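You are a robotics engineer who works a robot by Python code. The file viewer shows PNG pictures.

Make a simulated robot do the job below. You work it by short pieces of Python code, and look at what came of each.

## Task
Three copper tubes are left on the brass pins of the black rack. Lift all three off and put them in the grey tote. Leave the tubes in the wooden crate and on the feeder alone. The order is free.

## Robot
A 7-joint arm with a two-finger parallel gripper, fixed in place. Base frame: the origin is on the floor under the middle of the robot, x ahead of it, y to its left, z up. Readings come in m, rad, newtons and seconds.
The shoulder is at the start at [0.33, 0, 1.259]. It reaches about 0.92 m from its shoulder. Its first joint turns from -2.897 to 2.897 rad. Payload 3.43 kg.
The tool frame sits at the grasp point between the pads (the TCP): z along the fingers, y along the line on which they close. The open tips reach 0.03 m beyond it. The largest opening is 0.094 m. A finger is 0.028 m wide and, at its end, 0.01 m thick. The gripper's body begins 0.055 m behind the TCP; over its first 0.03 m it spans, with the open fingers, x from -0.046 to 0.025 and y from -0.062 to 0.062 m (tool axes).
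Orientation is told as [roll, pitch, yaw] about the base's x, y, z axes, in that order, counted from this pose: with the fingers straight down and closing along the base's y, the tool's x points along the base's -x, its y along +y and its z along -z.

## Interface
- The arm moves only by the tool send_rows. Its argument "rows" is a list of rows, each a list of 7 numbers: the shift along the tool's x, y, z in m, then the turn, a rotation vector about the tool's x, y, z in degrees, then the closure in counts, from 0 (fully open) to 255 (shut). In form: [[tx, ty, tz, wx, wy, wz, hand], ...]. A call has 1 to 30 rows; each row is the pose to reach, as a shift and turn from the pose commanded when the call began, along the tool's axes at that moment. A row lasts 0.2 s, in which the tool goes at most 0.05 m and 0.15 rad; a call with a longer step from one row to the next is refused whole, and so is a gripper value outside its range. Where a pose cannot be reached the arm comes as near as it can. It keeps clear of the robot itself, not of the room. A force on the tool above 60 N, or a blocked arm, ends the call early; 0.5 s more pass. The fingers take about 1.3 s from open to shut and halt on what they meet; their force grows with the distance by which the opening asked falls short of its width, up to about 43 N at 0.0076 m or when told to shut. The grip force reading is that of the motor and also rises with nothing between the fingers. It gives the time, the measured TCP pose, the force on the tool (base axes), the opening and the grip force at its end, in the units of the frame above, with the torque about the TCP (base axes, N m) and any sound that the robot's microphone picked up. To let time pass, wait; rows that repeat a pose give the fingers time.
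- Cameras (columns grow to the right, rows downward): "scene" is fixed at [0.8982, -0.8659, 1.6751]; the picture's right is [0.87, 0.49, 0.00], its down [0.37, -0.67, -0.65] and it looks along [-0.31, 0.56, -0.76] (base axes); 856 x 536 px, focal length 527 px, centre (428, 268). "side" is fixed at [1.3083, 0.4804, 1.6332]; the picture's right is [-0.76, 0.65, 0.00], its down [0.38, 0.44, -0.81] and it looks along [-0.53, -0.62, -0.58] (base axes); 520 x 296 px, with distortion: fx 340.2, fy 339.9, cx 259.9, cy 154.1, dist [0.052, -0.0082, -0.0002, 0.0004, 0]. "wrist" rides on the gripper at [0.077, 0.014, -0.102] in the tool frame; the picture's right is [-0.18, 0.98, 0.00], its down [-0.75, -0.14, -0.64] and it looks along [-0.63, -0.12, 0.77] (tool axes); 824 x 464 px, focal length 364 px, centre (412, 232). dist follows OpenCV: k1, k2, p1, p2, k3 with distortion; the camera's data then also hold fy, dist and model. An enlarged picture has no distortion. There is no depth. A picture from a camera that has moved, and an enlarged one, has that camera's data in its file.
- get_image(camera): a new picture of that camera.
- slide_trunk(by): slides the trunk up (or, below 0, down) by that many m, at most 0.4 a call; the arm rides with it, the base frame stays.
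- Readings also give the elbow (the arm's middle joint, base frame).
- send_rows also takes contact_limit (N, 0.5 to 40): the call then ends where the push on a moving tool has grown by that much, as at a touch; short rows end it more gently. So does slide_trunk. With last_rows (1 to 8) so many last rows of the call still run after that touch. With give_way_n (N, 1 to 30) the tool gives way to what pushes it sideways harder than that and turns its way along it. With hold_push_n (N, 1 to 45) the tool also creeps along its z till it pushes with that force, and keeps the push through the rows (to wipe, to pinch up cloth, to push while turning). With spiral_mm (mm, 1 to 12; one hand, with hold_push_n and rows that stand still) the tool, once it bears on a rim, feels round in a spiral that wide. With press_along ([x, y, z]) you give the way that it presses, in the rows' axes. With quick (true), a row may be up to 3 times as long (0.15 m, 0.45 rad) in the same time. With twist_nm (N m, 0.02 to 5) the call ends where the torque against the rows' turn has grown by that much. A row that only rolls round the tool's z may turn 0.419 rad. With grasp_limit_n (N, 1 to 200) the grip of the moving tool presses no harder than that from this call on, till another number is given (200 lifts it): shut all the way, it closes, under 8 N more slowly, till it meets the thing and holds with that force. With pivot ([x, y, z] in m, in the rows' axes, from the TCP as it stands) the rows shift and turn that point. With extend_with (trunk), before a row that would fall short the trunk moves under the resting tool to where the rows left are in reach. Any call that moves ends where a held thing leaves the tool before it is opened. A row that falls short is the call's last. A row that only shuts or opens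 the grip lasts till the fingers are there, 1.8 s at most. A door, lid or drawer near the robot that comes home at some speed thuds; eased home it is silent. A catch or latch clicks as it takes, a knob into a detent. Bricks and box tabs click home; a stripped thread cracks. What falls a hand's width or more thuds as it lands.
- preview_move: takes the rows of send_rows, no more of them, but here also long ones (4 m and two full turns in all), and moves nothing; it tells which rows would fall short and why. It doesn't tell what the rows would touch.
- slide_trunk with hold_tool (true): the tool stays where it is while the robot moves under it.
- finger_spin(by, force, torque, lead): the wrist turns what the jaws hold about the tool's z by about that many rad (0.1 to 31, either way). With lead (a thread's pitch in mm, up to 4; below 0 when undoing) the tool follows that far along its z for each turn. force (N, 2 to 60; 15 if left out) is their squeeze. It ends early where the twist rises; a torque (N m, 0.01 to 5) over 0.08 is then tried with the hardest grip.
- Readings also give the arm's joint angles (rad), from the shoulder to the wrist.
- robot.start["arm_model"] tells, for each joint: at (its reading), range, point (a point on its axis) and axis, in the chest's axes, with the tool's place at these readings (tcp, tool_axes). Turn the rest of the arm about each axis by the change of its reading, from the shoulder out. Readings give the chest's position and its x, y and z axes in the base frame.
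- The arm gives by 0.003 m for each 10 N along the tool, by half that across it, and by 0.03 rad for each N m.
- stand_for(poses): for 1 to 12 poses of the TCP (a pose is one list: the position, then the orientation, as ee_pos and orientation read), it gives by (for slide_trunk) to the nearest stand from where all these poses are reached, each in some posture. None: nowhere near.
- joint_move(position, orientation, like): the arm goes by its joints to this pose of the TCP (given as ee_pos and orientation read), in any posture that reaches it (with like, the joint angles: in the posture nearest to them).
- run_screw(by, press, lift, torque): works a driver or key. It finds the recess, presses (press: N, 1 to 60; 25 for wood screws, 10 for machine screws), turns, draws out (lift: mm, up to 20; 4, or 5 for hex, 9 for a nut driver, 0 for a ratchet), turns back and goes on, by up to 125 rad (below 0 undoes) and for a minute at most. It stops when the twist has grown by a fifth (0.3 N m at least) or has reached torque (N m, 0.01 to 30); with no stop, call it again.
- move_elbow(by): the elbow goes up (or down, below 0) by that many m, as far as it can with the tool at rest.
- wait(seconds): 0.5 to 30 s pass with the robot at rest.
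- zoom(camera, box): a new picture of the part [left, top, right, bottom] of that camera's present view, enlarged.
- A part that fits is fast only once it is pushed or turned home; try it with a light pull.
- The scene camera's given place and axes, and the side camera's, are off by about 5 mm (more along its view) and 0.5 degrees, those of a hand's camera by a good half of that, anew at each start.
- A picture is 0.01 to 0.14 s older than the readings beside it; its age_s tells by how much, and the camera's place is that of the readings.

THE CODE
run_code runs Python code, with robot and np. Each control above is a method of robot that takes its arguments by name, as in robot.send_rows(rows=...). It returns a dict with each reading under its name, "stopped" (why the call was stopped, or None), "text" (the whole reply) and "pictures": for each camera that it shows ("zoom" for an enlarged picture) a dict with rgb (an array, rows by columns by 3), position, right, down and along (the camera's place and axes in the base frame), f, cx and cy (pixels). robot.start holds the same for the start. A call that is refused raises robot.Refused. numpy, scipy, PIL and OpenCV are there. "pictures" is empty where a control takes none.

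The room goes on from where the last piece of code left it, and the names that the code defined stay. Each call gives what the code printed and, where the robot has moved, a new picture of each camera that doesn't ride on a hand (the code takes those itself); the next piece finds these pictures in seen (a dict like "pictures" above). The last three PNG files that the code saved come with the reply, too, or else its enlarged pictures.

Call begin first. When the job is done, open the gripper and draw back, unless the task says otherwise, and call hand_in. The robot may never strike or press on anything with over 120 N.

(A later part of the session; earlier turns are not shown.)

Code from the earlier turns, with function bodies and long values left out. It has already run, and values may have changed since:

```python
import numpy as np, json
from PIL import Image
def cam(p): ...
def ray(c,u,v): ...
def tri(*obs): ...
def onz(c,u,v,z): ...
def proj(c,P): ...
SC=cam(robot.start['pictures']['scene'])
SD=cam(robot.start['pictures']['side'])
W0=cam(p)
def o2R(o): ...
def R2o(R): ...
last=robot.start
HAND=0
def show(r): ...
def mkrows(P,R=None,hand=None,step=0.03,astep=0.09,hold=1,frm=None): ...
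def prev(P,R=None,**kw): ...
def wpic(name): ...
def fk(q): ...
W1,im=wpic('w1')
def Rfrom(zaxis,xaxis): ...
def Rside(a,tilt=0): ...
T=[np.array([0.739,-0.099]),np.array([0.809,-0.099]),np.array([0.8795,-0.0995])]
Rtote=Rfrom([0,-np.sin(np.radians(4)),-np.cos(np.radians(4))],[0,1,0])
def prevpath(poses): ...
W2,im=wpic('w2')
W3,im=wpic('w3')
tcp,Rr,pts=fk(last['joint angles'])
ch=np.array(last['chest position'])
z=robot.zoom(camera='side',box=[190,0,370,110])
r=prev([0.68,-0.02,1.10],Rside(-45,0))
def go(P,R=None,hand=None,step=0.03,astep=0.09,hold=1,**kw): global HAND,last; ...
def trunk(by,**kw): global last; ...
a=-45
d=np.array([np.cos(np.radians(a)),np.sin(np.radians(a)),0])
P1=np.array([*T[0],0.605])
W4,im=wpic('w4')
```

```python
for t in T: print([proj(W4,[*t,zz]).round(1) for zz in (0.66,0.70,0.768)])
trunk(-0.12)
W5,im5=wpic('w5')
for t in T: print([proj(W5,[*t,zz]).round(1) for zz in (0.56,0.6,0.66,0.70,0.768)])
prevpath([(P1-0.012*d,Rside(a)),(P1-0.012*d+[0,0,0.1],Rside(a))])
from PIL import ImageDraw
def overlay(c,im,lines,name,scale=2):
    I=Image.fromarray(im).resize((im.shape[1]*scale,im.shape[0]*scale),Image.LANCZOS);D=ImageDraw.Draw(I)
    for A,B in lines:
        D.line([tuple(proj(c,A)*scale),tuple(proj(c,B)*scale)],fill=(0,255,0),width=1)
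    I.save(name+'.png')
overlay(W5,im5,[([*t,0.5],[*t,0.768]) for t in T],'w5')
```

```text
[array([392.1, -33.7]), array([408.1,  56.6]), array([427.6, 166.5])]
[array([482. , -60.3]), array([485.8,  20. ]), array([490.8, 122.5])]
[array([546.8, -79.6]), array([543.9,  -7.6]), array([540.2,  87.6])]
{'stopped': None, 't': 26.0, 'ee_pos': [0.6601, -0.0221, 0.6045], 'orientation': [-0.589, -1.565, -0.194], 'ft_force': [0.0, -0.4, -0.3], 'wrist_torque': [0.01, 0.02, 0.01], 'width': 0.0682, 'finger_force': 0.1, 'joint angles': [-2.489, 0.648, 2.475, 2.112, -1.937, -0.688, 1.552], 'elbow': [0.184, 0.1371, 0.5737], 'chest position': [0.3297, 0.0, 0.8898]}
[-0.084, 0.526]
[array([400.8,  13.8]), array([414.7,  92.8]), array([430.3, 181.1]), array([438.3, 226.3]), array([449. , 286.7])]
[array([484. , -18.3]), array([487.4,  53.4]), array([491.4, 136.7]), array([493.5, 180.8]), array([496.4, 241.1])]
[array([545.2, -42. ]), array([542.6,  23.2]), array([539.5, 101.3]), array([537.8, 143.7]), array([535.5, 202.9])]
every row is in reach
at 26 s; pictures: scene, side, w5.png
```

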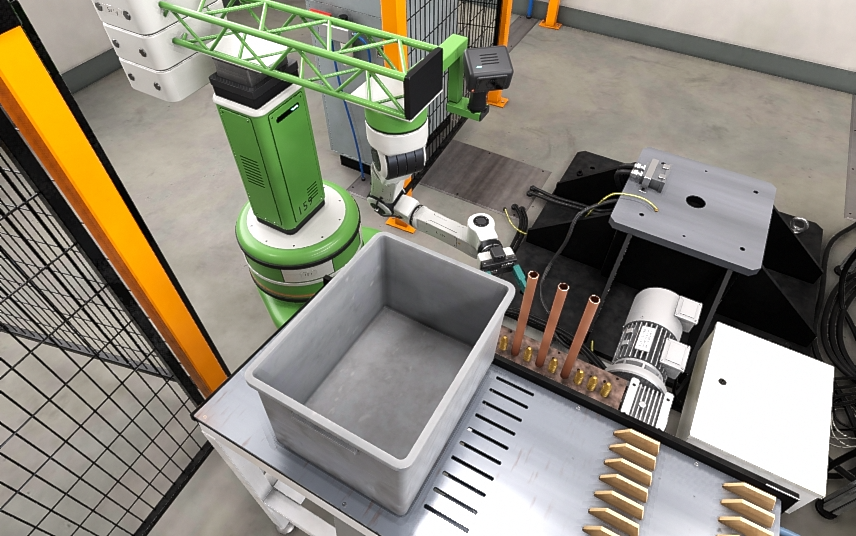

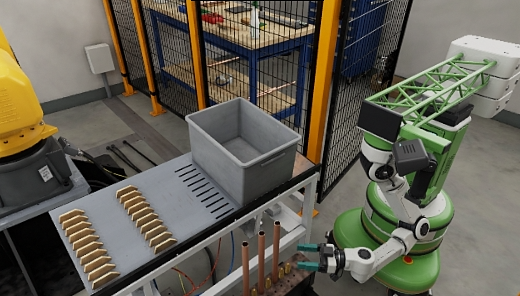

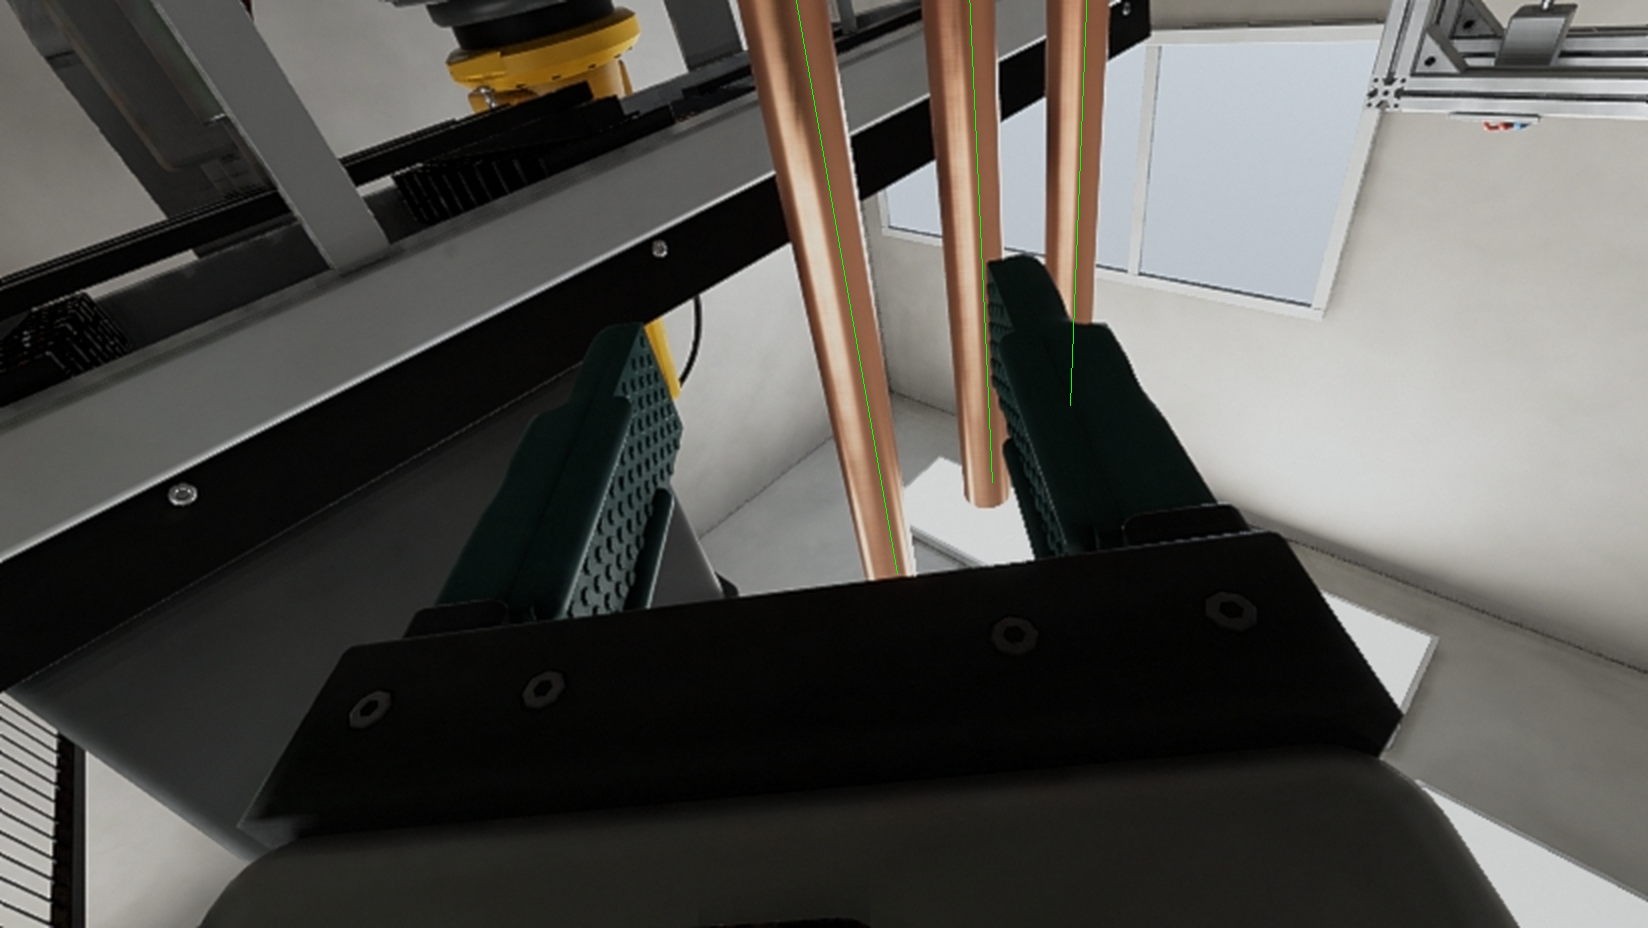

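```python
def toolpt(v):return np.array(last['ee_pos'])+o2R(last['orientation'])@np.array(v)
def totool(P):return o2R(last['orientation']).T@(np.array(P)-np.array(last['ee_pos']))
def onplane_tool(c,u,v,axis,val):
    o,dd=ray(c,u,v);o=totool(o);dd=o2R(last['orientation']).T@dd
    return (o+dd*(val-o[axis])/dd[axis]).round(4)
print(onplane_tool(W5,321,161.5,2,0.03),onplane_tool(W5,493.5,131,2,0.03))
print(onplane_tool(W5,341,214,2,0.03))
print(totool([*T[0],0.605]))
print(onplane_tool(W5,(738+833)/4,0,2,0.11),onplane_tool(W5,(864+915)/4,289,2,0.11))
go(P1-0.055*d,Rside(a),step=0.015)
W6,im6=wpic('w6');overlay(W6,im6,[([*t,0.5],[*t,0.768]) for t in T],'w6')
```

```text
[ 0.0112 -0.0367  0.03  ] [0.0115 0.0325 0.03  ]
[-0.0158 -0.0369  0.03  ]
[-0.00103467  0.00114754  0.11016661]
[ 0.0505 -0.0014  0.11  ] [-0.1671 -0.0034  0.11  ]
{'stopped': None, 't': 27.4, 'ee_pos': [0.7002, -0.0606, 0.6071], 'orientation': [2.978, -1.569, 2.517], 'ft_force': [-0.1, -0.6, -0.2], 'wrist_torque': [0.0, -0.05, 0.02], 'width': 0.0682, 'finger_force': 0.0, 'joint angles': [-2.349, 0.531, 2.423, 2.059, -1.817, -0.62, 1.454], 'elbow': [0.2351, 0.1357, 0.5537], 'chest position': [0.3297, 0.0, 0.8897]}
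!! err 0.0022 {"joints allow a turn about the tool's z of": [1.571, -5.411]}
at 27 s; pictures: scene, side, w6.png
```

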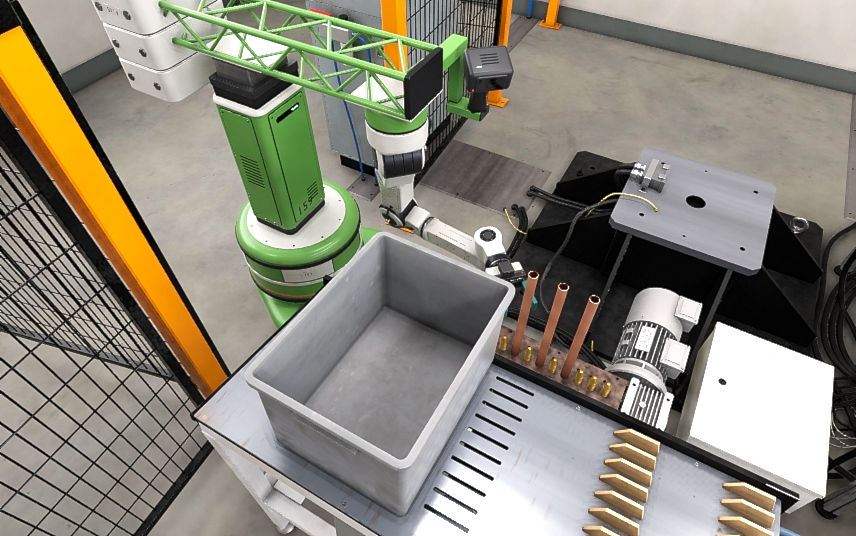

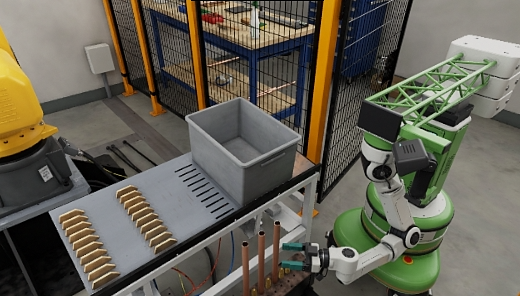

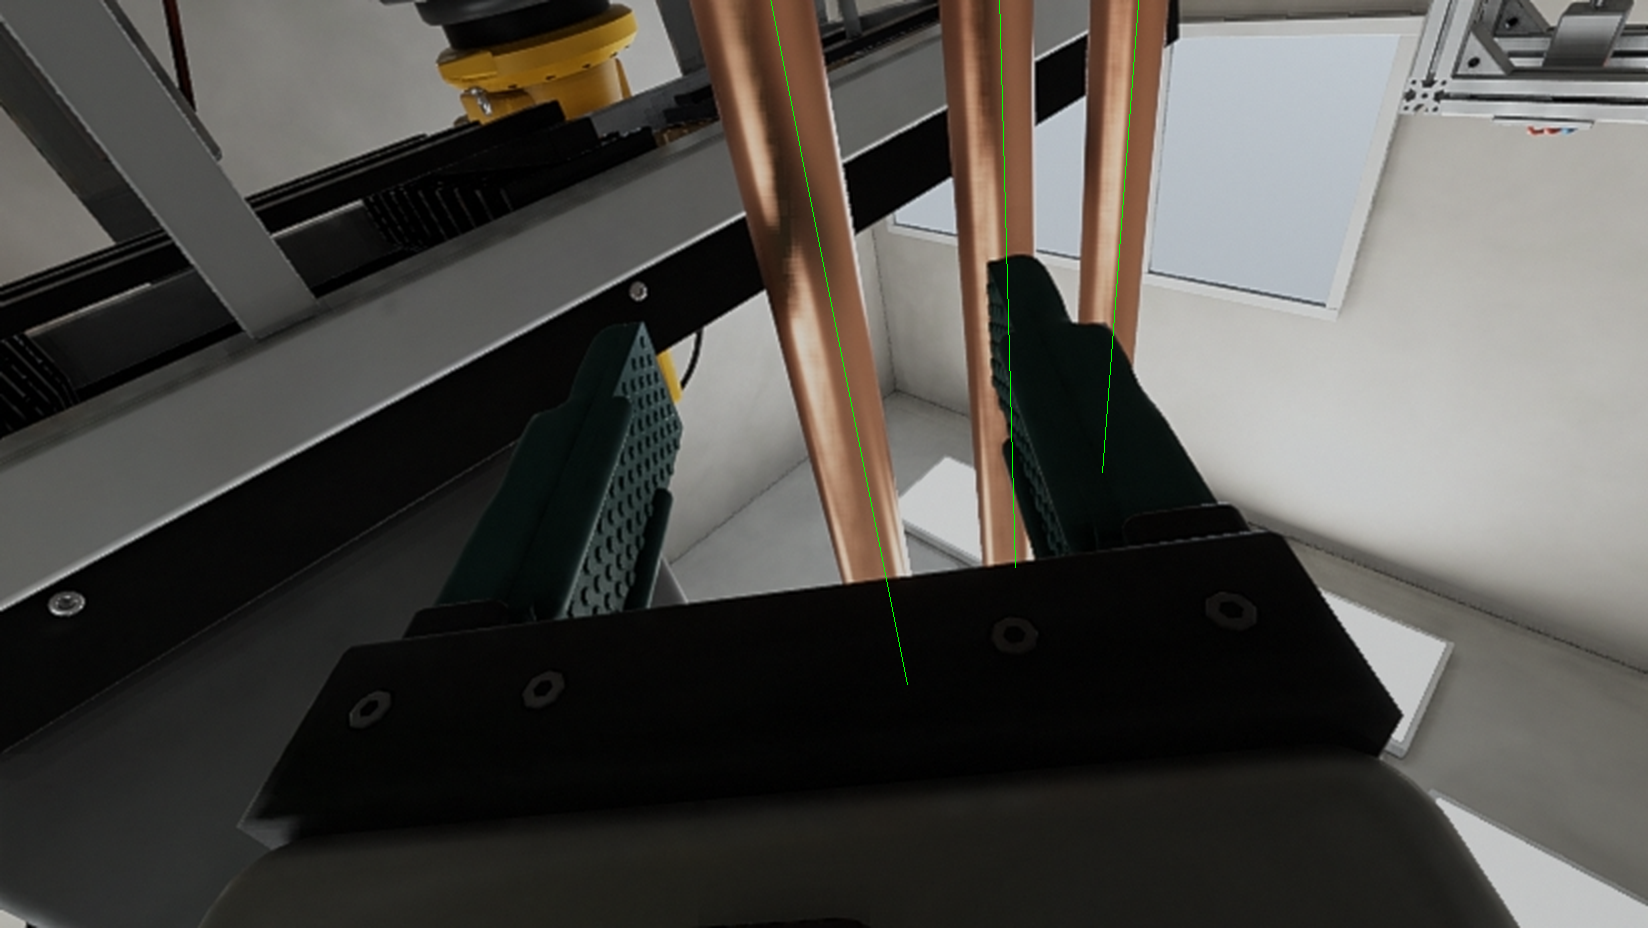

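```python
def go(P,R=None,hand=None,step=0.03,astep=0.09,hold=1,**kw):
    global last,HAND
    rows=mkrows(P,R,hand,step,astep,hold)
    if hand is not None:HAND=hand
    last=robot.send_rows(rows=rows,**kw); show(last)
    extra=[k for k in last if k not in robot.start and 'joints allow' not in k]
    e=np.linalg.norm(np.array(last['ee_pos'])-P)
    if extra or e>0.005 or last['stopped']: print('!! err',round(e,4),{k:last[k] for k in extra}); 
    return last
def grip(h,n=2,**kw):
    global last,HAND
    HAND=h
    last=robot.send_rows(rows=[[0,0,0,0,0,0,h]]*n,**kw);show(last)
    print({k:last[k] for k in last if k not in robot.start and 'joints allow' not in k});return last
def wait(s):
    global last
    last=robot.wait(seconds=s);show(last);return last
P1=np.array([*T[0],0.602])
go(P1-0.012*d,Rside(a),step=0.01,contact_limit=6)
W7,im7=wpic('w7')
print(totool(P1))
if not last['stopped']:
    grip(185); grip(255,4)
    W8,im8=wpic('w8')
```

```text
{'stopped': None, 't': 29.7, 'ee_pos': [0.7296, -0.0897, 0.5996], 'orientation': [-3.09, -1.569, 2.3], 'ft_force': [0.6, -0.2, 0.7], 'wrist_torque': [0.02, -0.01, -0.02], 'width': 0.0682, 'finger_force': 0.0, 'joint angles': [-2.253, 0.435, 2.377, 1.997, -1.724, -0.592, 1.396], 'elbow': [0.2683, 0.1198, 0.537], 'chest position': [0.3297, 0.0, 0.8897]}
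[-0.00237629  0.00013134  0.01322672]
{'stopped': None, 't': 31.0, 'ee_pos': [0.7298, -0.0895, 0.5999], 'orientation': [-2.873, -1.57, 2.084], 'ft_force': [0.5, 0.2, 0.4], 'wrist_torque': [0.01, -0.01, 0.0], 'width': 0.0259, 'finger_force': 0.2, 'joint angles': [-2.251, 0.435, 2.375, 1.997, -1.723, -0.592, 1.395], 'elbow': [0.2683, 0.1198, 0.537], 'chest position': [0.3297, -0.0001, 0.8897]}
{'mean force': [0.09, -0.1, -0.14]}
{'stopped': None, 't': 32.4, 'ee_pos': [0.7296, -0.0897, 0.5997], 'orientation': [-1.905, -1.565, 1.117], 'ft_force': [-1.2, -1.8, 1.0], 'wrist_torque': [-0.07, 0.09, -0.03], 'width': 0.0215, 'finger_force': 43.0, 'joint angles': [-2.251, 0.435, 2.375, 1.997, -1.724, -0.592, 1.393], 'elbow': [0.2651, 0.1166, 0.5425], 'chest position': [0.3297, -0.0001, 0.8897]}
{'mean force': [-0.66, -0.71, 0.06]}
at 32 s; pictures: scene, side, w7.png, w8.png
```

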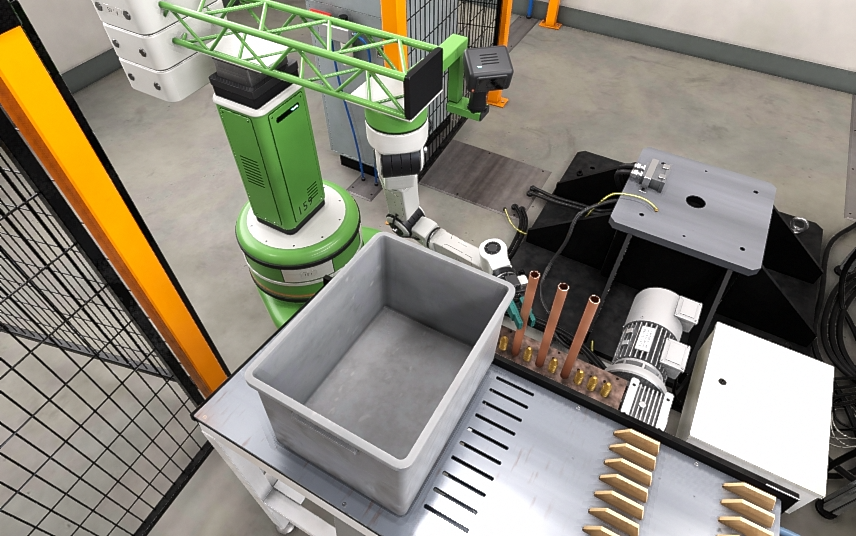

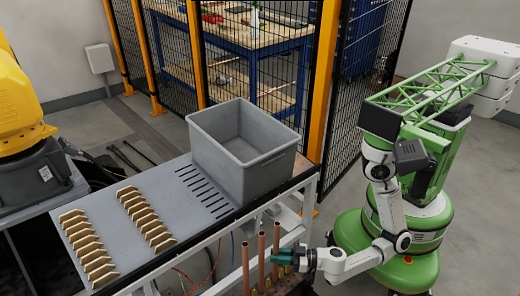

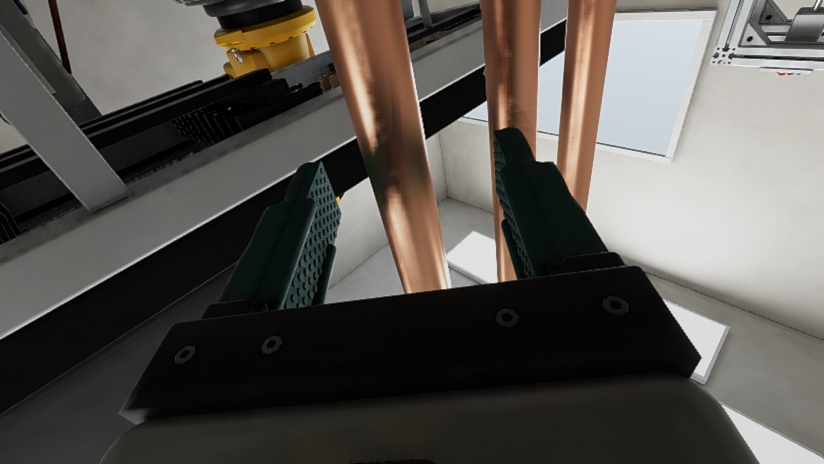

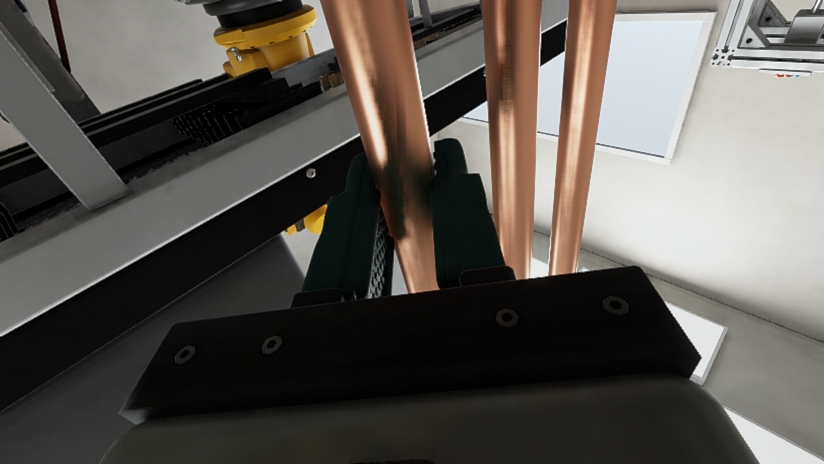

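```python
G1=np.array(last['ee_pos'])
go(G1+[0,0,0.03],step=0.005,contact_limit=12)
if not last['stopped']:
    go(G1+[0,0,0.09],step=0.006,contact_limit=12)
wait(0.6)
z=robot.zoom(camera='scene',box=[470,230,670,410]);Za=cam(z['pictures']['zoom']);Image.fromarray(z['pictures']['zoom']['rgb']).save('za.png')
z=robot.zoom(camera='side',box=[210,190,350,296]);Zb=cam(z['pictures']['zoom']);Image.fromarray(z['pictures']['zoom']['rgb']).save('zb.png')
```

```text
{'stopped': None, 't': 34.4, 'ee_pos': [0.7315, -0.0905, 0.6292], 'orientation': [-2.671, -1.569, 1.885], 'ft_force': [-1.6, 0.2, -2.6], 'wrist_torque': [-0.03, 0.11, 0.0], 'width': 0.0213, 'finger_force': 42.9, 'joint angles': [-2.192, 0.435, 2.286, 2.066, -1.623, -0.606, 1.236], 'elbow': [0.275, 0.1233, 0.5386], 'chest position': [0.3297, -0.0001, 0.8897]}
{'stopped': None, 't': 37.6, 'ee_pos': [0.7288, -0.0906, 0.6906], 'orientation': [2.419, -1.571, 3.076], 'ft_force': [-0.5, 0.6, -2.5], 'wrist_torque': [0.02, -0.01, -0.03], 'width': 0.0213, 'finger_force': 43.2, 'joint angles': [-2.126, 0.36, 2.087, 2.203, -1.417, -0.757, 0.93], 'elbow': [0.2981, 0.1132, 0.5341], 'chest position': [0.3297, -0.0001, 0.8902]}
{'stopped': None, 't': 38.2, 'ee_pos': [0.7289, -0.0906, 0.6909], 'orientation': [2.318, -1.569, -3.104], 'ft_force': [-0.1, 0.3, -2.4], 'wrist_torque': [-0.04, 0.05, 0.01], 'width': 0.0213, 'finger_force': 43.1, 'joint angles': [-2.124, 0.36, 2.086, 2.204, -1.417, -0.757, 0.93], 'elbow': [0.299, 0.1107, 0.5361], 'chest position': [0.3298, -0.0001, 0.8902]}
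at 38 s; pictures: scene, side, za.png, zb.png
```

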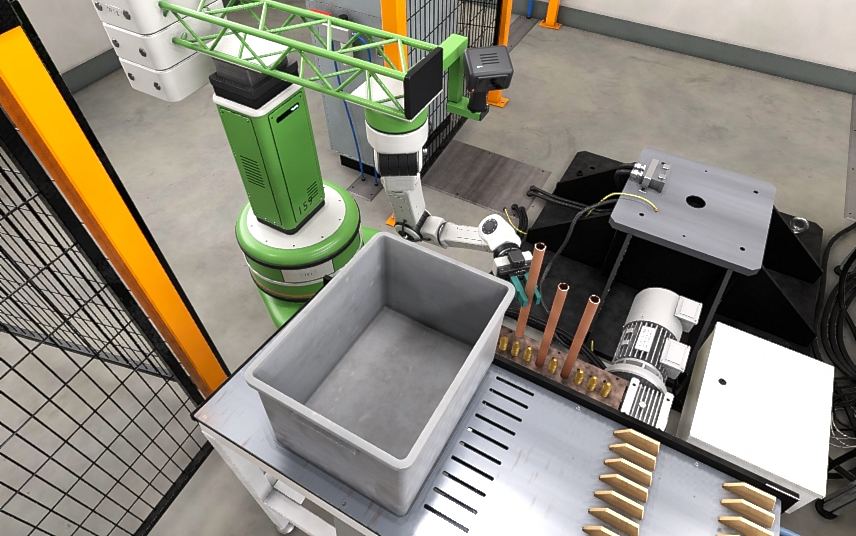

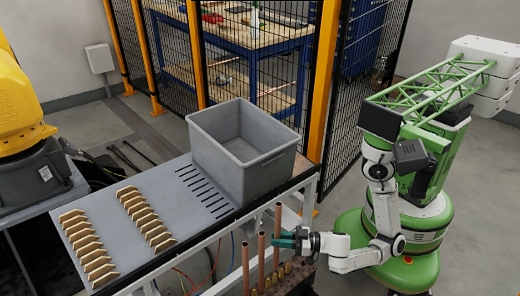

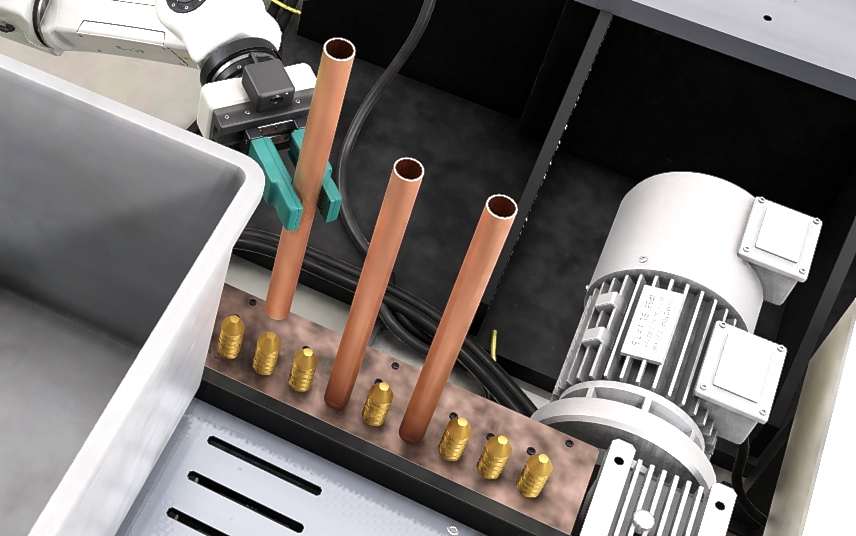

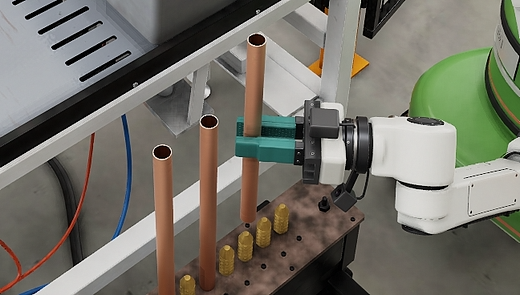

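```python
top=tri((Za,339,48),(Zb,257,40));bot=tri((Za,277,311),(Zb,248,217));print(top,bot,totool(top[0]),totool(bot[0]))
go(np.array(last['ee_pos'])-0.03*d+[0,0,0.03],Rside(a),step=0.015)
trunk(0.38)
prevpath([([0.68,-0.10,1.16],Rside(-50,30)),([0.64,-0.22,1.16],Rside(-65,60)),([0.61,-0.40,1.12],Rside(-90,90)),([0.60,-0.46,1.02],Rtote),([0.60,-0.48,0.74],Rtote)])
```

```text
(array([ 0.7382, -0.0927,  0.8553]), [0.001, 0.001]) (array([ 0.7388, -0.0952,  0.5214]), [0.0002, 0.0002]) [-0.16438318  0.00531265  0.00825864] [0.16951719 0.00353046 0.01004386]
{'stopped': None, 't': 39.6, 'ee_pos': [0.7071, -0.068, 0.72], 'orientation': [2.372, -1.57, 3.124], 'ft_force': [-0.1, -0.2, -1.6], 'wrist_torque': [0.0, 0.02, -0.03], 'width': 0.0213, 'finger_force': 42.6, 'joint angles': [-2.149, 0.389, 2.011, 2.3, -1.431, -0.829, 0.838], 'elbow': [0.2918, 0.124, 0.5391], 'chest position': [0.3298, -0.0001, 0.8901]}
{'stopped': None, 't': 44.5, 'ee_pos': [0.7068, -0.0679, 1.0994], 'orientation': [2.344, -1.569, -3.13], 'ft_force': [0.1, 0.0, -1.4], 'wrist_torque': [0.01, -0.01, 0.02], 'width': 0.0213, 'finger_force': 43.1, 'joint angles': [-2.147, 0.386, 2.009, 2.299, -1.431, -0.833, 0.84], 'elbow': [0.2862, 0.1235, 0.919], 'chest position': [0.3301, 0.0007, 1.2669]}
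[-0.464, 0.146]
every row is in reach
at 45 s; pictures: scene, side
```

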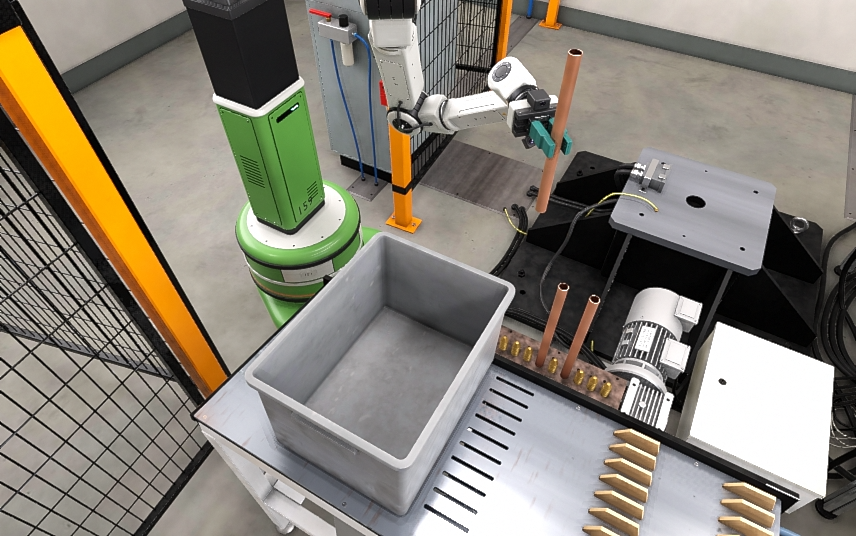

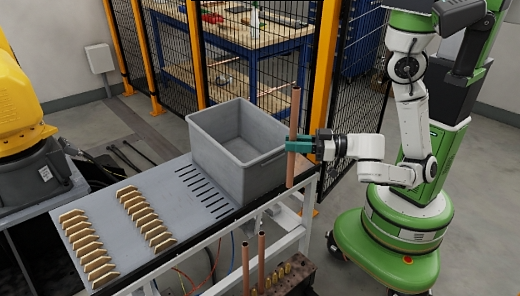

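```python
go([0.70,-0.08,1.13],Rside(-55,45),astep=0.07)
if not last['stopped']:
    go([0.67,-0.15,1.12],Rside(-75,88),astep=0.07)
```

```text
{'stopped': None, 't': 47.8, 'ee_pos': [0.7007, -0.0795, 1.1296], 'orientation': [0.002, -0.792, -0.959], 'ft_force': [-0.4, 0.1, -2.6], 'wrist_torque': [0.0, 0.0, -0.03], 'width': 0.0213, 'finger_force': 43.3, 'joint angles': [-1.091, 0.901, 1.073, 2.332, -1.299, -1.555, 0.002], 'elbow': [0.4975, 0.2516, 1.0512], 'chest position': [0.3304, 0.0008, 1.2687]}
{'stopped': None, 't': 51.4, 'ee_pos': [0.6698, -0.1506, 1.1226], 'orientation': [-0.005, -0.032, -1.309], 'ft_force': [0.1, -0.5, -1.8], 'wrist_torque': [-0.01, -0.01, -0.01], 'width': 0.0213, 'finger_force': 43.2, 'joint angles': [-0.604, 1.559, 1.381, 2.047, -1.648, -1.714, -0.141], 'elbow': [0.6573, 0.1814, 1.2653], 'chest position': [0.3299, 0.0002, 1.2642]}
at 51 s; pictures: scene, side
```

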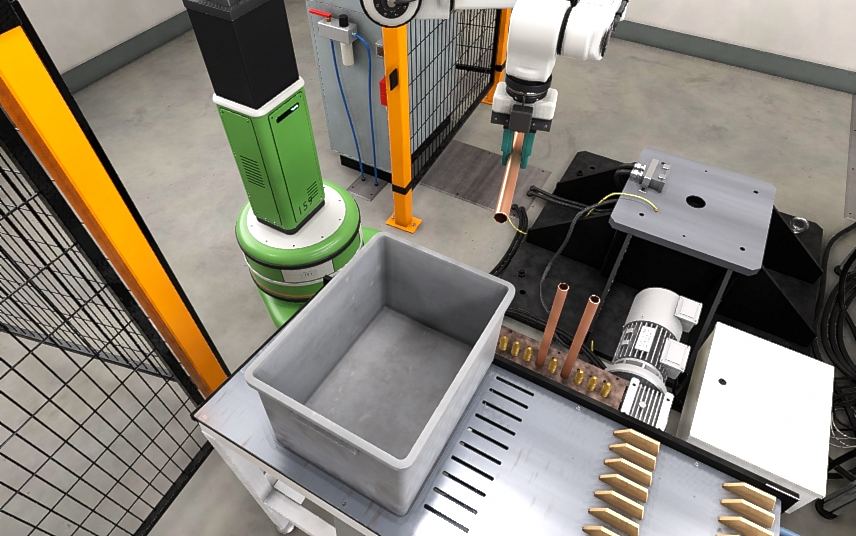

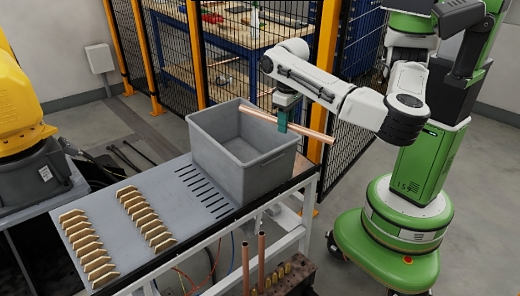

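```python
s4,c4=np.sin(np.radians(3.9)),np.cos(np.radians(3.9))
C=np.array([0.604,-0.481,0.722]);E=np.array([[1,0,0],[0,c4,-s4],[0,s4,c4]]).T
def totepose(x,h,tilt,v=0,tube=(0.0,0,0.011)):
    t=np.radians(tilt)
    R=Rfrom(E@np.array([np.sin(t),0,-np.cos(t)]),E[:,1])
    Pt=C+E@np.array([x-C[0],v,h])
    return Pt-R@np.array(tube),R
def intote(P):return (E.T@(np.array(P)-C)).round(4)
go(*totepose(0.635,0.36,10))
go(*totepose(0.635,0.25,10),step=0.02)
def zz(camera,box,name):
    z=robot.zoom(camera=camera,box=box)['pictures']['zoom'];Image.fromarray(z['rgb']).save(name+'.png');return cam(z),z['rgb']
Za,ia=zz('scene',[230,190,540,490],'za');Zb,ib=zz('side',[170,70,320,190],'zb');W9,im9=wpic('w9')
for e in (-0.167,0.167):
    Pq=toolpt([e,0,0.011]);print(proj(Za,Pq),proj(Zb,Pq),proj(W9,Pq))
```

```text
{'stopped': None, 't': 54.7, 'ee_pos': [0.6315, -0.4569, 1.0884], 'orientation': [0.178, -0.064, -1.571], 'ft_force': [1.1, 0.0, -1.4], 'wrist_torque': [0.03, 0.0, -0.01], 'width': 0.0213, 'finger_force': 42.6, 'joint angles': [0.239, 1.606, 1.506, 1.511, -1.417, -1.606, -0.178], 'elbow': [0.6794, -0.1231, 1.2806], 'chest position': [0.3298, 0.0001, 1.2639]}
{'stopped': None, 't': 56.8, 'ee_pos': [0.6333, -0.4628, 0.9827], 'orientation': [0.178, -0.064, -1.571], 'ft_force': [-1.2, 0.2, -1.7], 'wrist_torque': [0.02, 0.02, 0.01], 'width': 0.0213, 'finger_force': 43.0, 'joint angles': [0.258, 1.435, 1.609, 1.466, -1.255, -1.485, -0.178], 'elbow': [0.6743, -0.1287, 1.2164], 'chest position': [0.33, -0.0003, 1.2699]}
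[359.72688649 382.76104949] [173.77843669  77.8046508 ] [458.63427573 401.77967693]
[552.31072201 123.57361066] [302.04622457 170.35194792] [   43.15797296 -1423.87725124]
at 57 s; pictures: scene, side, za.png, zb.png, w9.png
```

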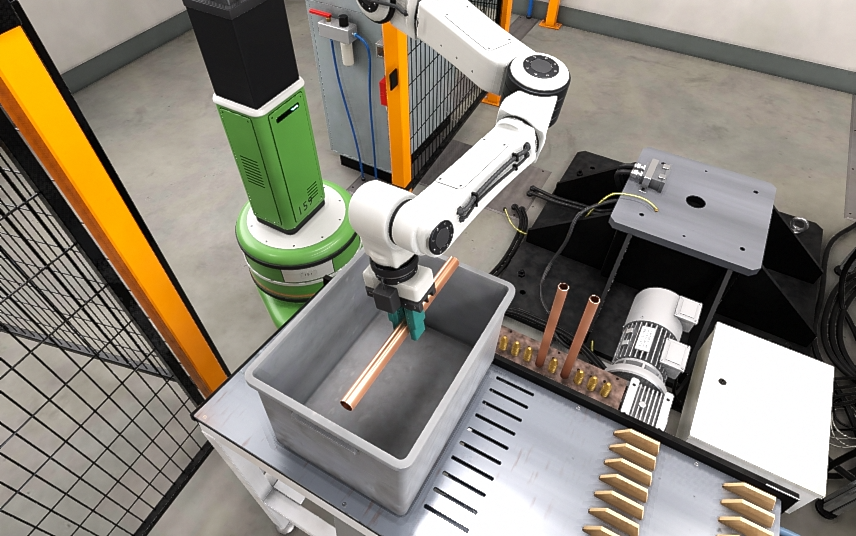

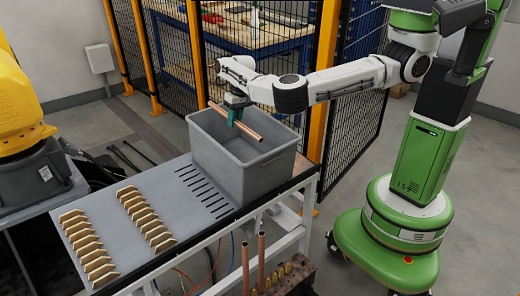

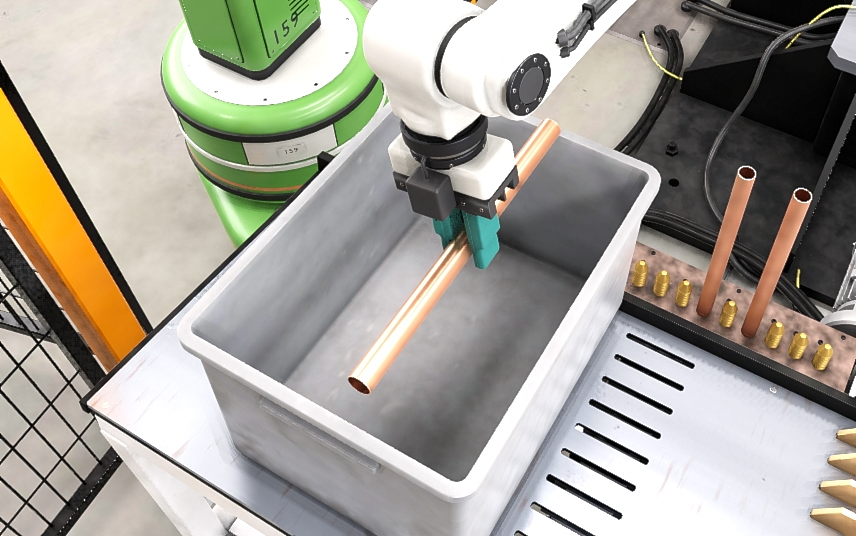

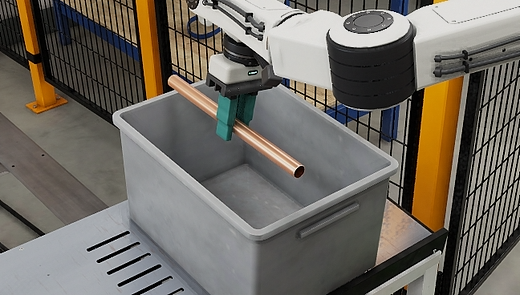

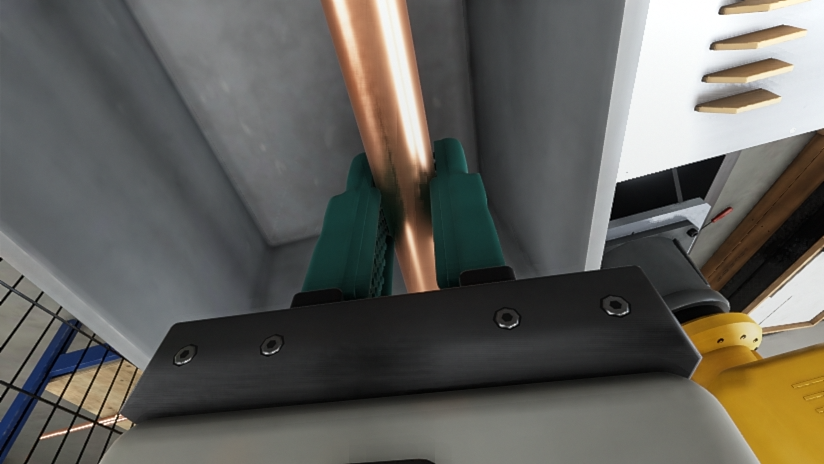

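```python
for n,A,B in [('tube-y',(360,385),(173,81)),('tube+y',(551,127),(299,171)),('in+x-y',(459,482),(120,116)),('in+x+y',(649,172),(256,229))]:
    Pq=tri((Za,*A),(Zb,*B));print(n,Pq,intote(Pq[0]))
def ontote(c,u,v,h):
    o,dd=ray(c,u,v);o=E.T@(o-C);dd=E.T@dd;return (o+dd*(h-o[2])/dd[2]).round(4)
for h in (0.21,0.215):
    print(h,[ontote(Za,u,v,h) for u,v in [(250,364),(400,453),(560,136),(620,160)]],[ontote(Zb,u,v,h) for u,v in [(145,104),(300,207),(360,178)]])
print(ontote(W9,271,246,0))
prevpath([totepose(0.635,0.12,10),totepose(0.635,0.02,10)])
```

```text
tube-y (array([ 0.6359, -0.6304,  0.9774]), [0.0013, 0.0013]) [ 0.0319 -0.1664  0.2446]
tube+y (array([ 0.6366, -0.3009,  0.9594]), [0.001, 0.001]) [0.0326 0.1635 0.2491]
in+x-y (array([ 0.7353, -0.6465,  0.9386]), [0.0008, 0.0008]) [ 0.1313 -0.1798  0.2048]
in+x+y (array([ 0.7381, -0.2743,  0.9184]), [0.002, 0.002]) [0.1341 0.1929 0.21  ]
0.21 [array([-0.0743, -0.1819,  0.21  ]), array([ 0.0789, -0.1846,  0.21  ]), array([0.0307, 0.1928, 0.21  ]), array([0.0996, 0.1941, 0.21  ])] [array([ 0.0827, -0.1802,  0.21  ]), array([0.0546, 0.193 , 0.21  ]), array([-0.0655,  0.1947,  0.21  ])]
0.215 [array([-0.0717, -0.1838,  0.215 ]), array([ 0.0804, -0.1865,  0.215 ]), array([0.0325, 0.1883, 0.215 ]), array([0.1009, 0.1896, 0.215 ])] [array([ 0.0868, -0.1731,  0.215 ]), array([0.0588, 0.1976, 0.215 ]), array([-0.0604,  0.1993,  0.215 ])]
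[-0.1373 -0.1835  0.    ]
every row is in reach
at 57 s; pictures: scene, side
```

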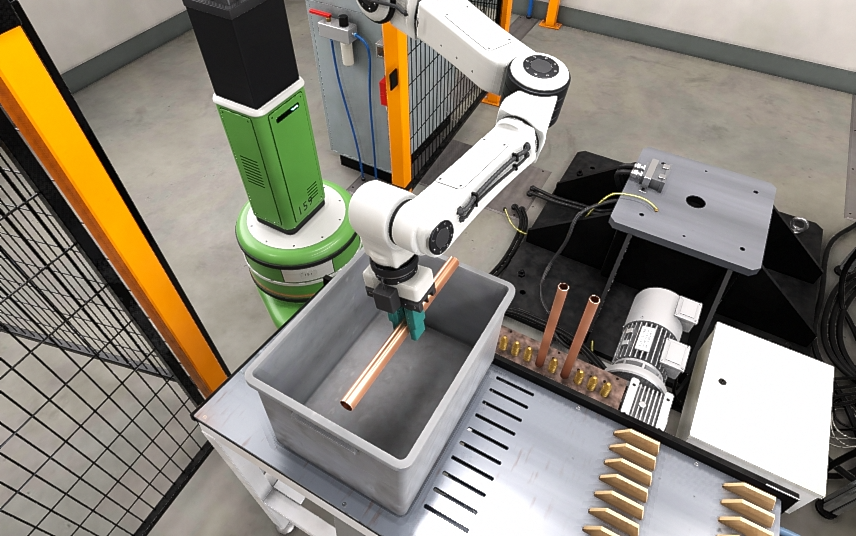

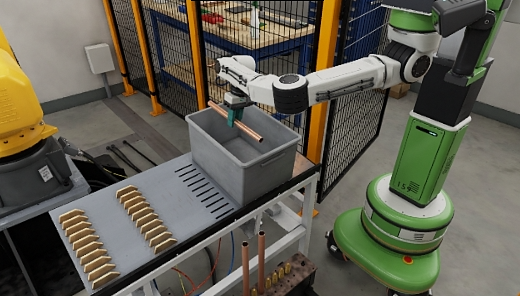

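```python
def armrep():
    tcp,Rr,pts=fk(last['joint angles']);ch=np.array(last['chest position'])
    q=last['joint angles']
    w=pts[5]+ch; f=pts[4]+ch; e=pts[3]+ch
    print('wrist',intote(w),'forearm',intote(f),'elbow',intote(e))
go(*totepose(0.638,0.235,11,v=0.004),step=0.01)
go(*totepose(0.638,0.11,11,v=0.004),step=0.01,contact_limit=5)
armrep()
Za,ia=zz('scene',[230,150,560,490],'za');Zb,ib=zz('side',[170,60,340,190],'zb')
```

```text
{'stopped': None, 't': 58.1, 'ee_pos': [0.6368, -0.4608, 0.9676], 'orientation': [0.192, -0.072, -1.572], 'ft_force': [0.1, 0.1, -2.9], 'wrist_torque': [0.02, 0.0, 0.0], 'width': 0.0213, 'finger_force': 42.3, 'joint angles': [0.25, 1.414, 1.625, 1.473, -1.216, -1.463, -0.185], 'elbow': [0.6762, -0.1272, 1.2106], 'chest position': [0.33, -0.0003, 1.2699]}
{'stopped': None, 't': 63.7, 'ee_pos': [0.6343, -0.4685, 0.8416], 'orientation': [0.187, -0.074, -1.571], 'ft_force': [-1.2, 0.1, -2.7], 'wrist_torque': [-0.01, -0.01, 0.0], 'width': 0.0213, 'finger_force': 43.2, 'joint angles': [0.312, 1.236, 1.726, 1.283, -1.084, -1.285, -0.143], 'elbow': [0.6505, -0.1437, 1.1451], 'chest position': [0.33, -0.0003, 1.2702]}
wrist [-0.0076  0.0055  0.3226] forearm [0.0735 0.209  0.4015] elbow [0.0461 0.309  0.4431]
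at 64 s; pictures: scene, side, za.png, zb.png
```

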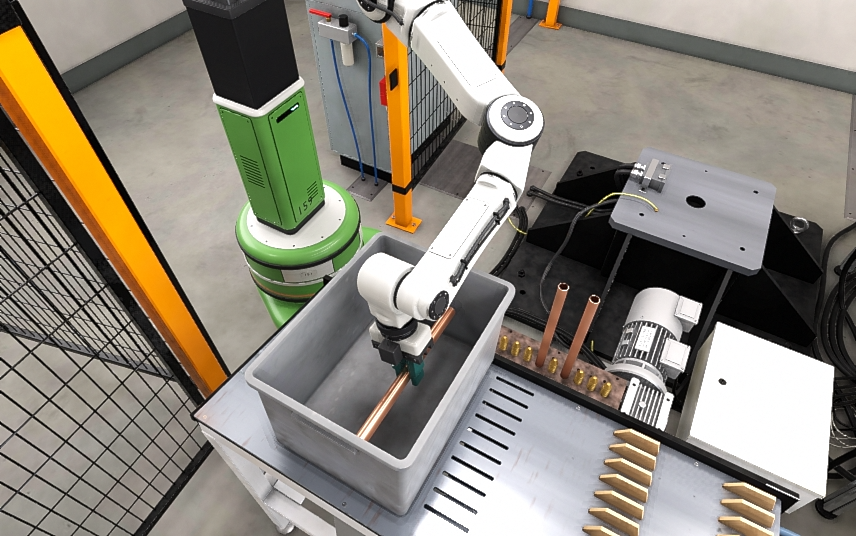

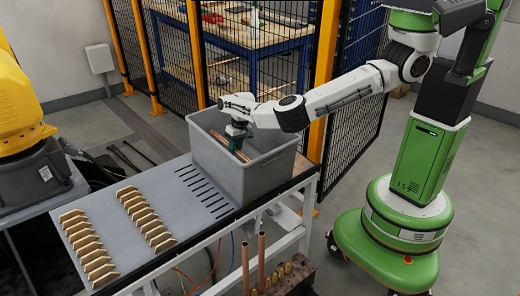

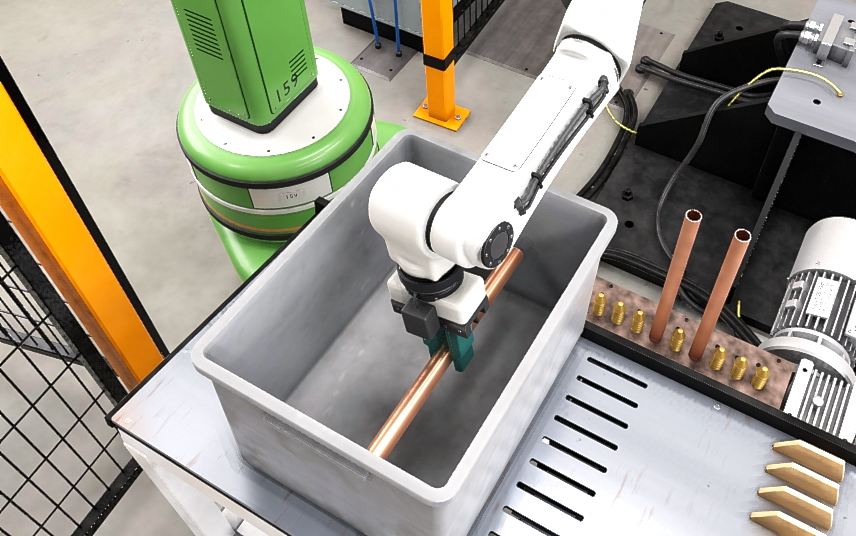

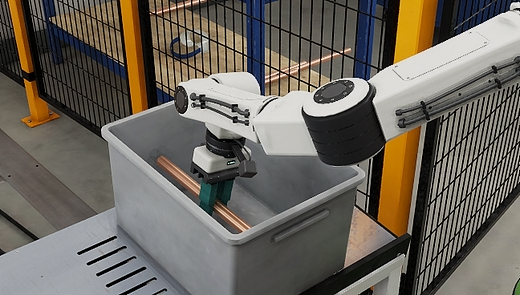

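```python
go(*totepose(0.638,0.05,11,v=0.004),step=0.01,contact_limit=5);armrep()
if not last['stopped']:
    go(*totepose(0.638,0.008,11,v=0.004),step=0.002,contact_limit=3);armrep()
print(intote(toolpt([0,0,0.011])))
W10,im=wpic('w10')
Za,ia=zz('scene',[230,150,560,490],'za');Zb,ib=zz('side',[170,60,340,190],'zb')
```

```text
{'stopped': None, 't': 66.5, 'ee_pos': [0.6363, -0.4728, 0.7836], 'orientation': [0.193, -0.069, -1.572], 'ft_force': [0.4, 0.5, -1.4], 'wrist_torque': [-0.01, 0.01, 0.01], 'width': 0.0213, 'finger_force': 42.9, 'joint angles': [0.367, 1.155, 1.752, 1.134, -1.042, -1.189, -0.101], 'elbow': [0.6293, -0.156, 1.1147], 'chest position': [0.33, -0.0004, 1.2695]}
wrist [-0.0072  0.0045  0.2634] forearm [0.0604 0.2045 0.3617] elbow [0.0268 0.2979 0.413 ]
{'stopped': "stopped in row 22: the force on the tool changed by as much as was asked; the commanded pose now lies on the row's line, as far along as the tool got", 't': 71.4, 'ee_pos': [0.635, -0.4734, 0.7531], 'orientation': [0.194, -0.066, -1.574], 'ft_force': [0.6, 0.0, -1.9], 'wrist_torque': [0.03, 0.02, 0.02], 'width': 0.0213, 'finger_force': 42.7, 'joint angles': [0.403, 1.101, 1.742, 1.038, -1.018, -1.138, -0.065], 'elbow': [0.6147, -0.1644, 1.0961], 'chest position': [0.33, -0.0003, 1.2695]}
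!! err 0.0129 {'stopped in row 22': "the force on the tool changed by as much as was asked; the commanded pose now lies on the row's line, as far along as the tool got"}
wrist [-0.0076  0.0043  0.2319] forearm [0.0505 0.2027 0.339 ] elbow [0.0129 0.2919 0.3949]
[0.0331 0.0055 0.0208]
at 71 s; pictures: scene, side, w10.png, za.png, zb.png
```

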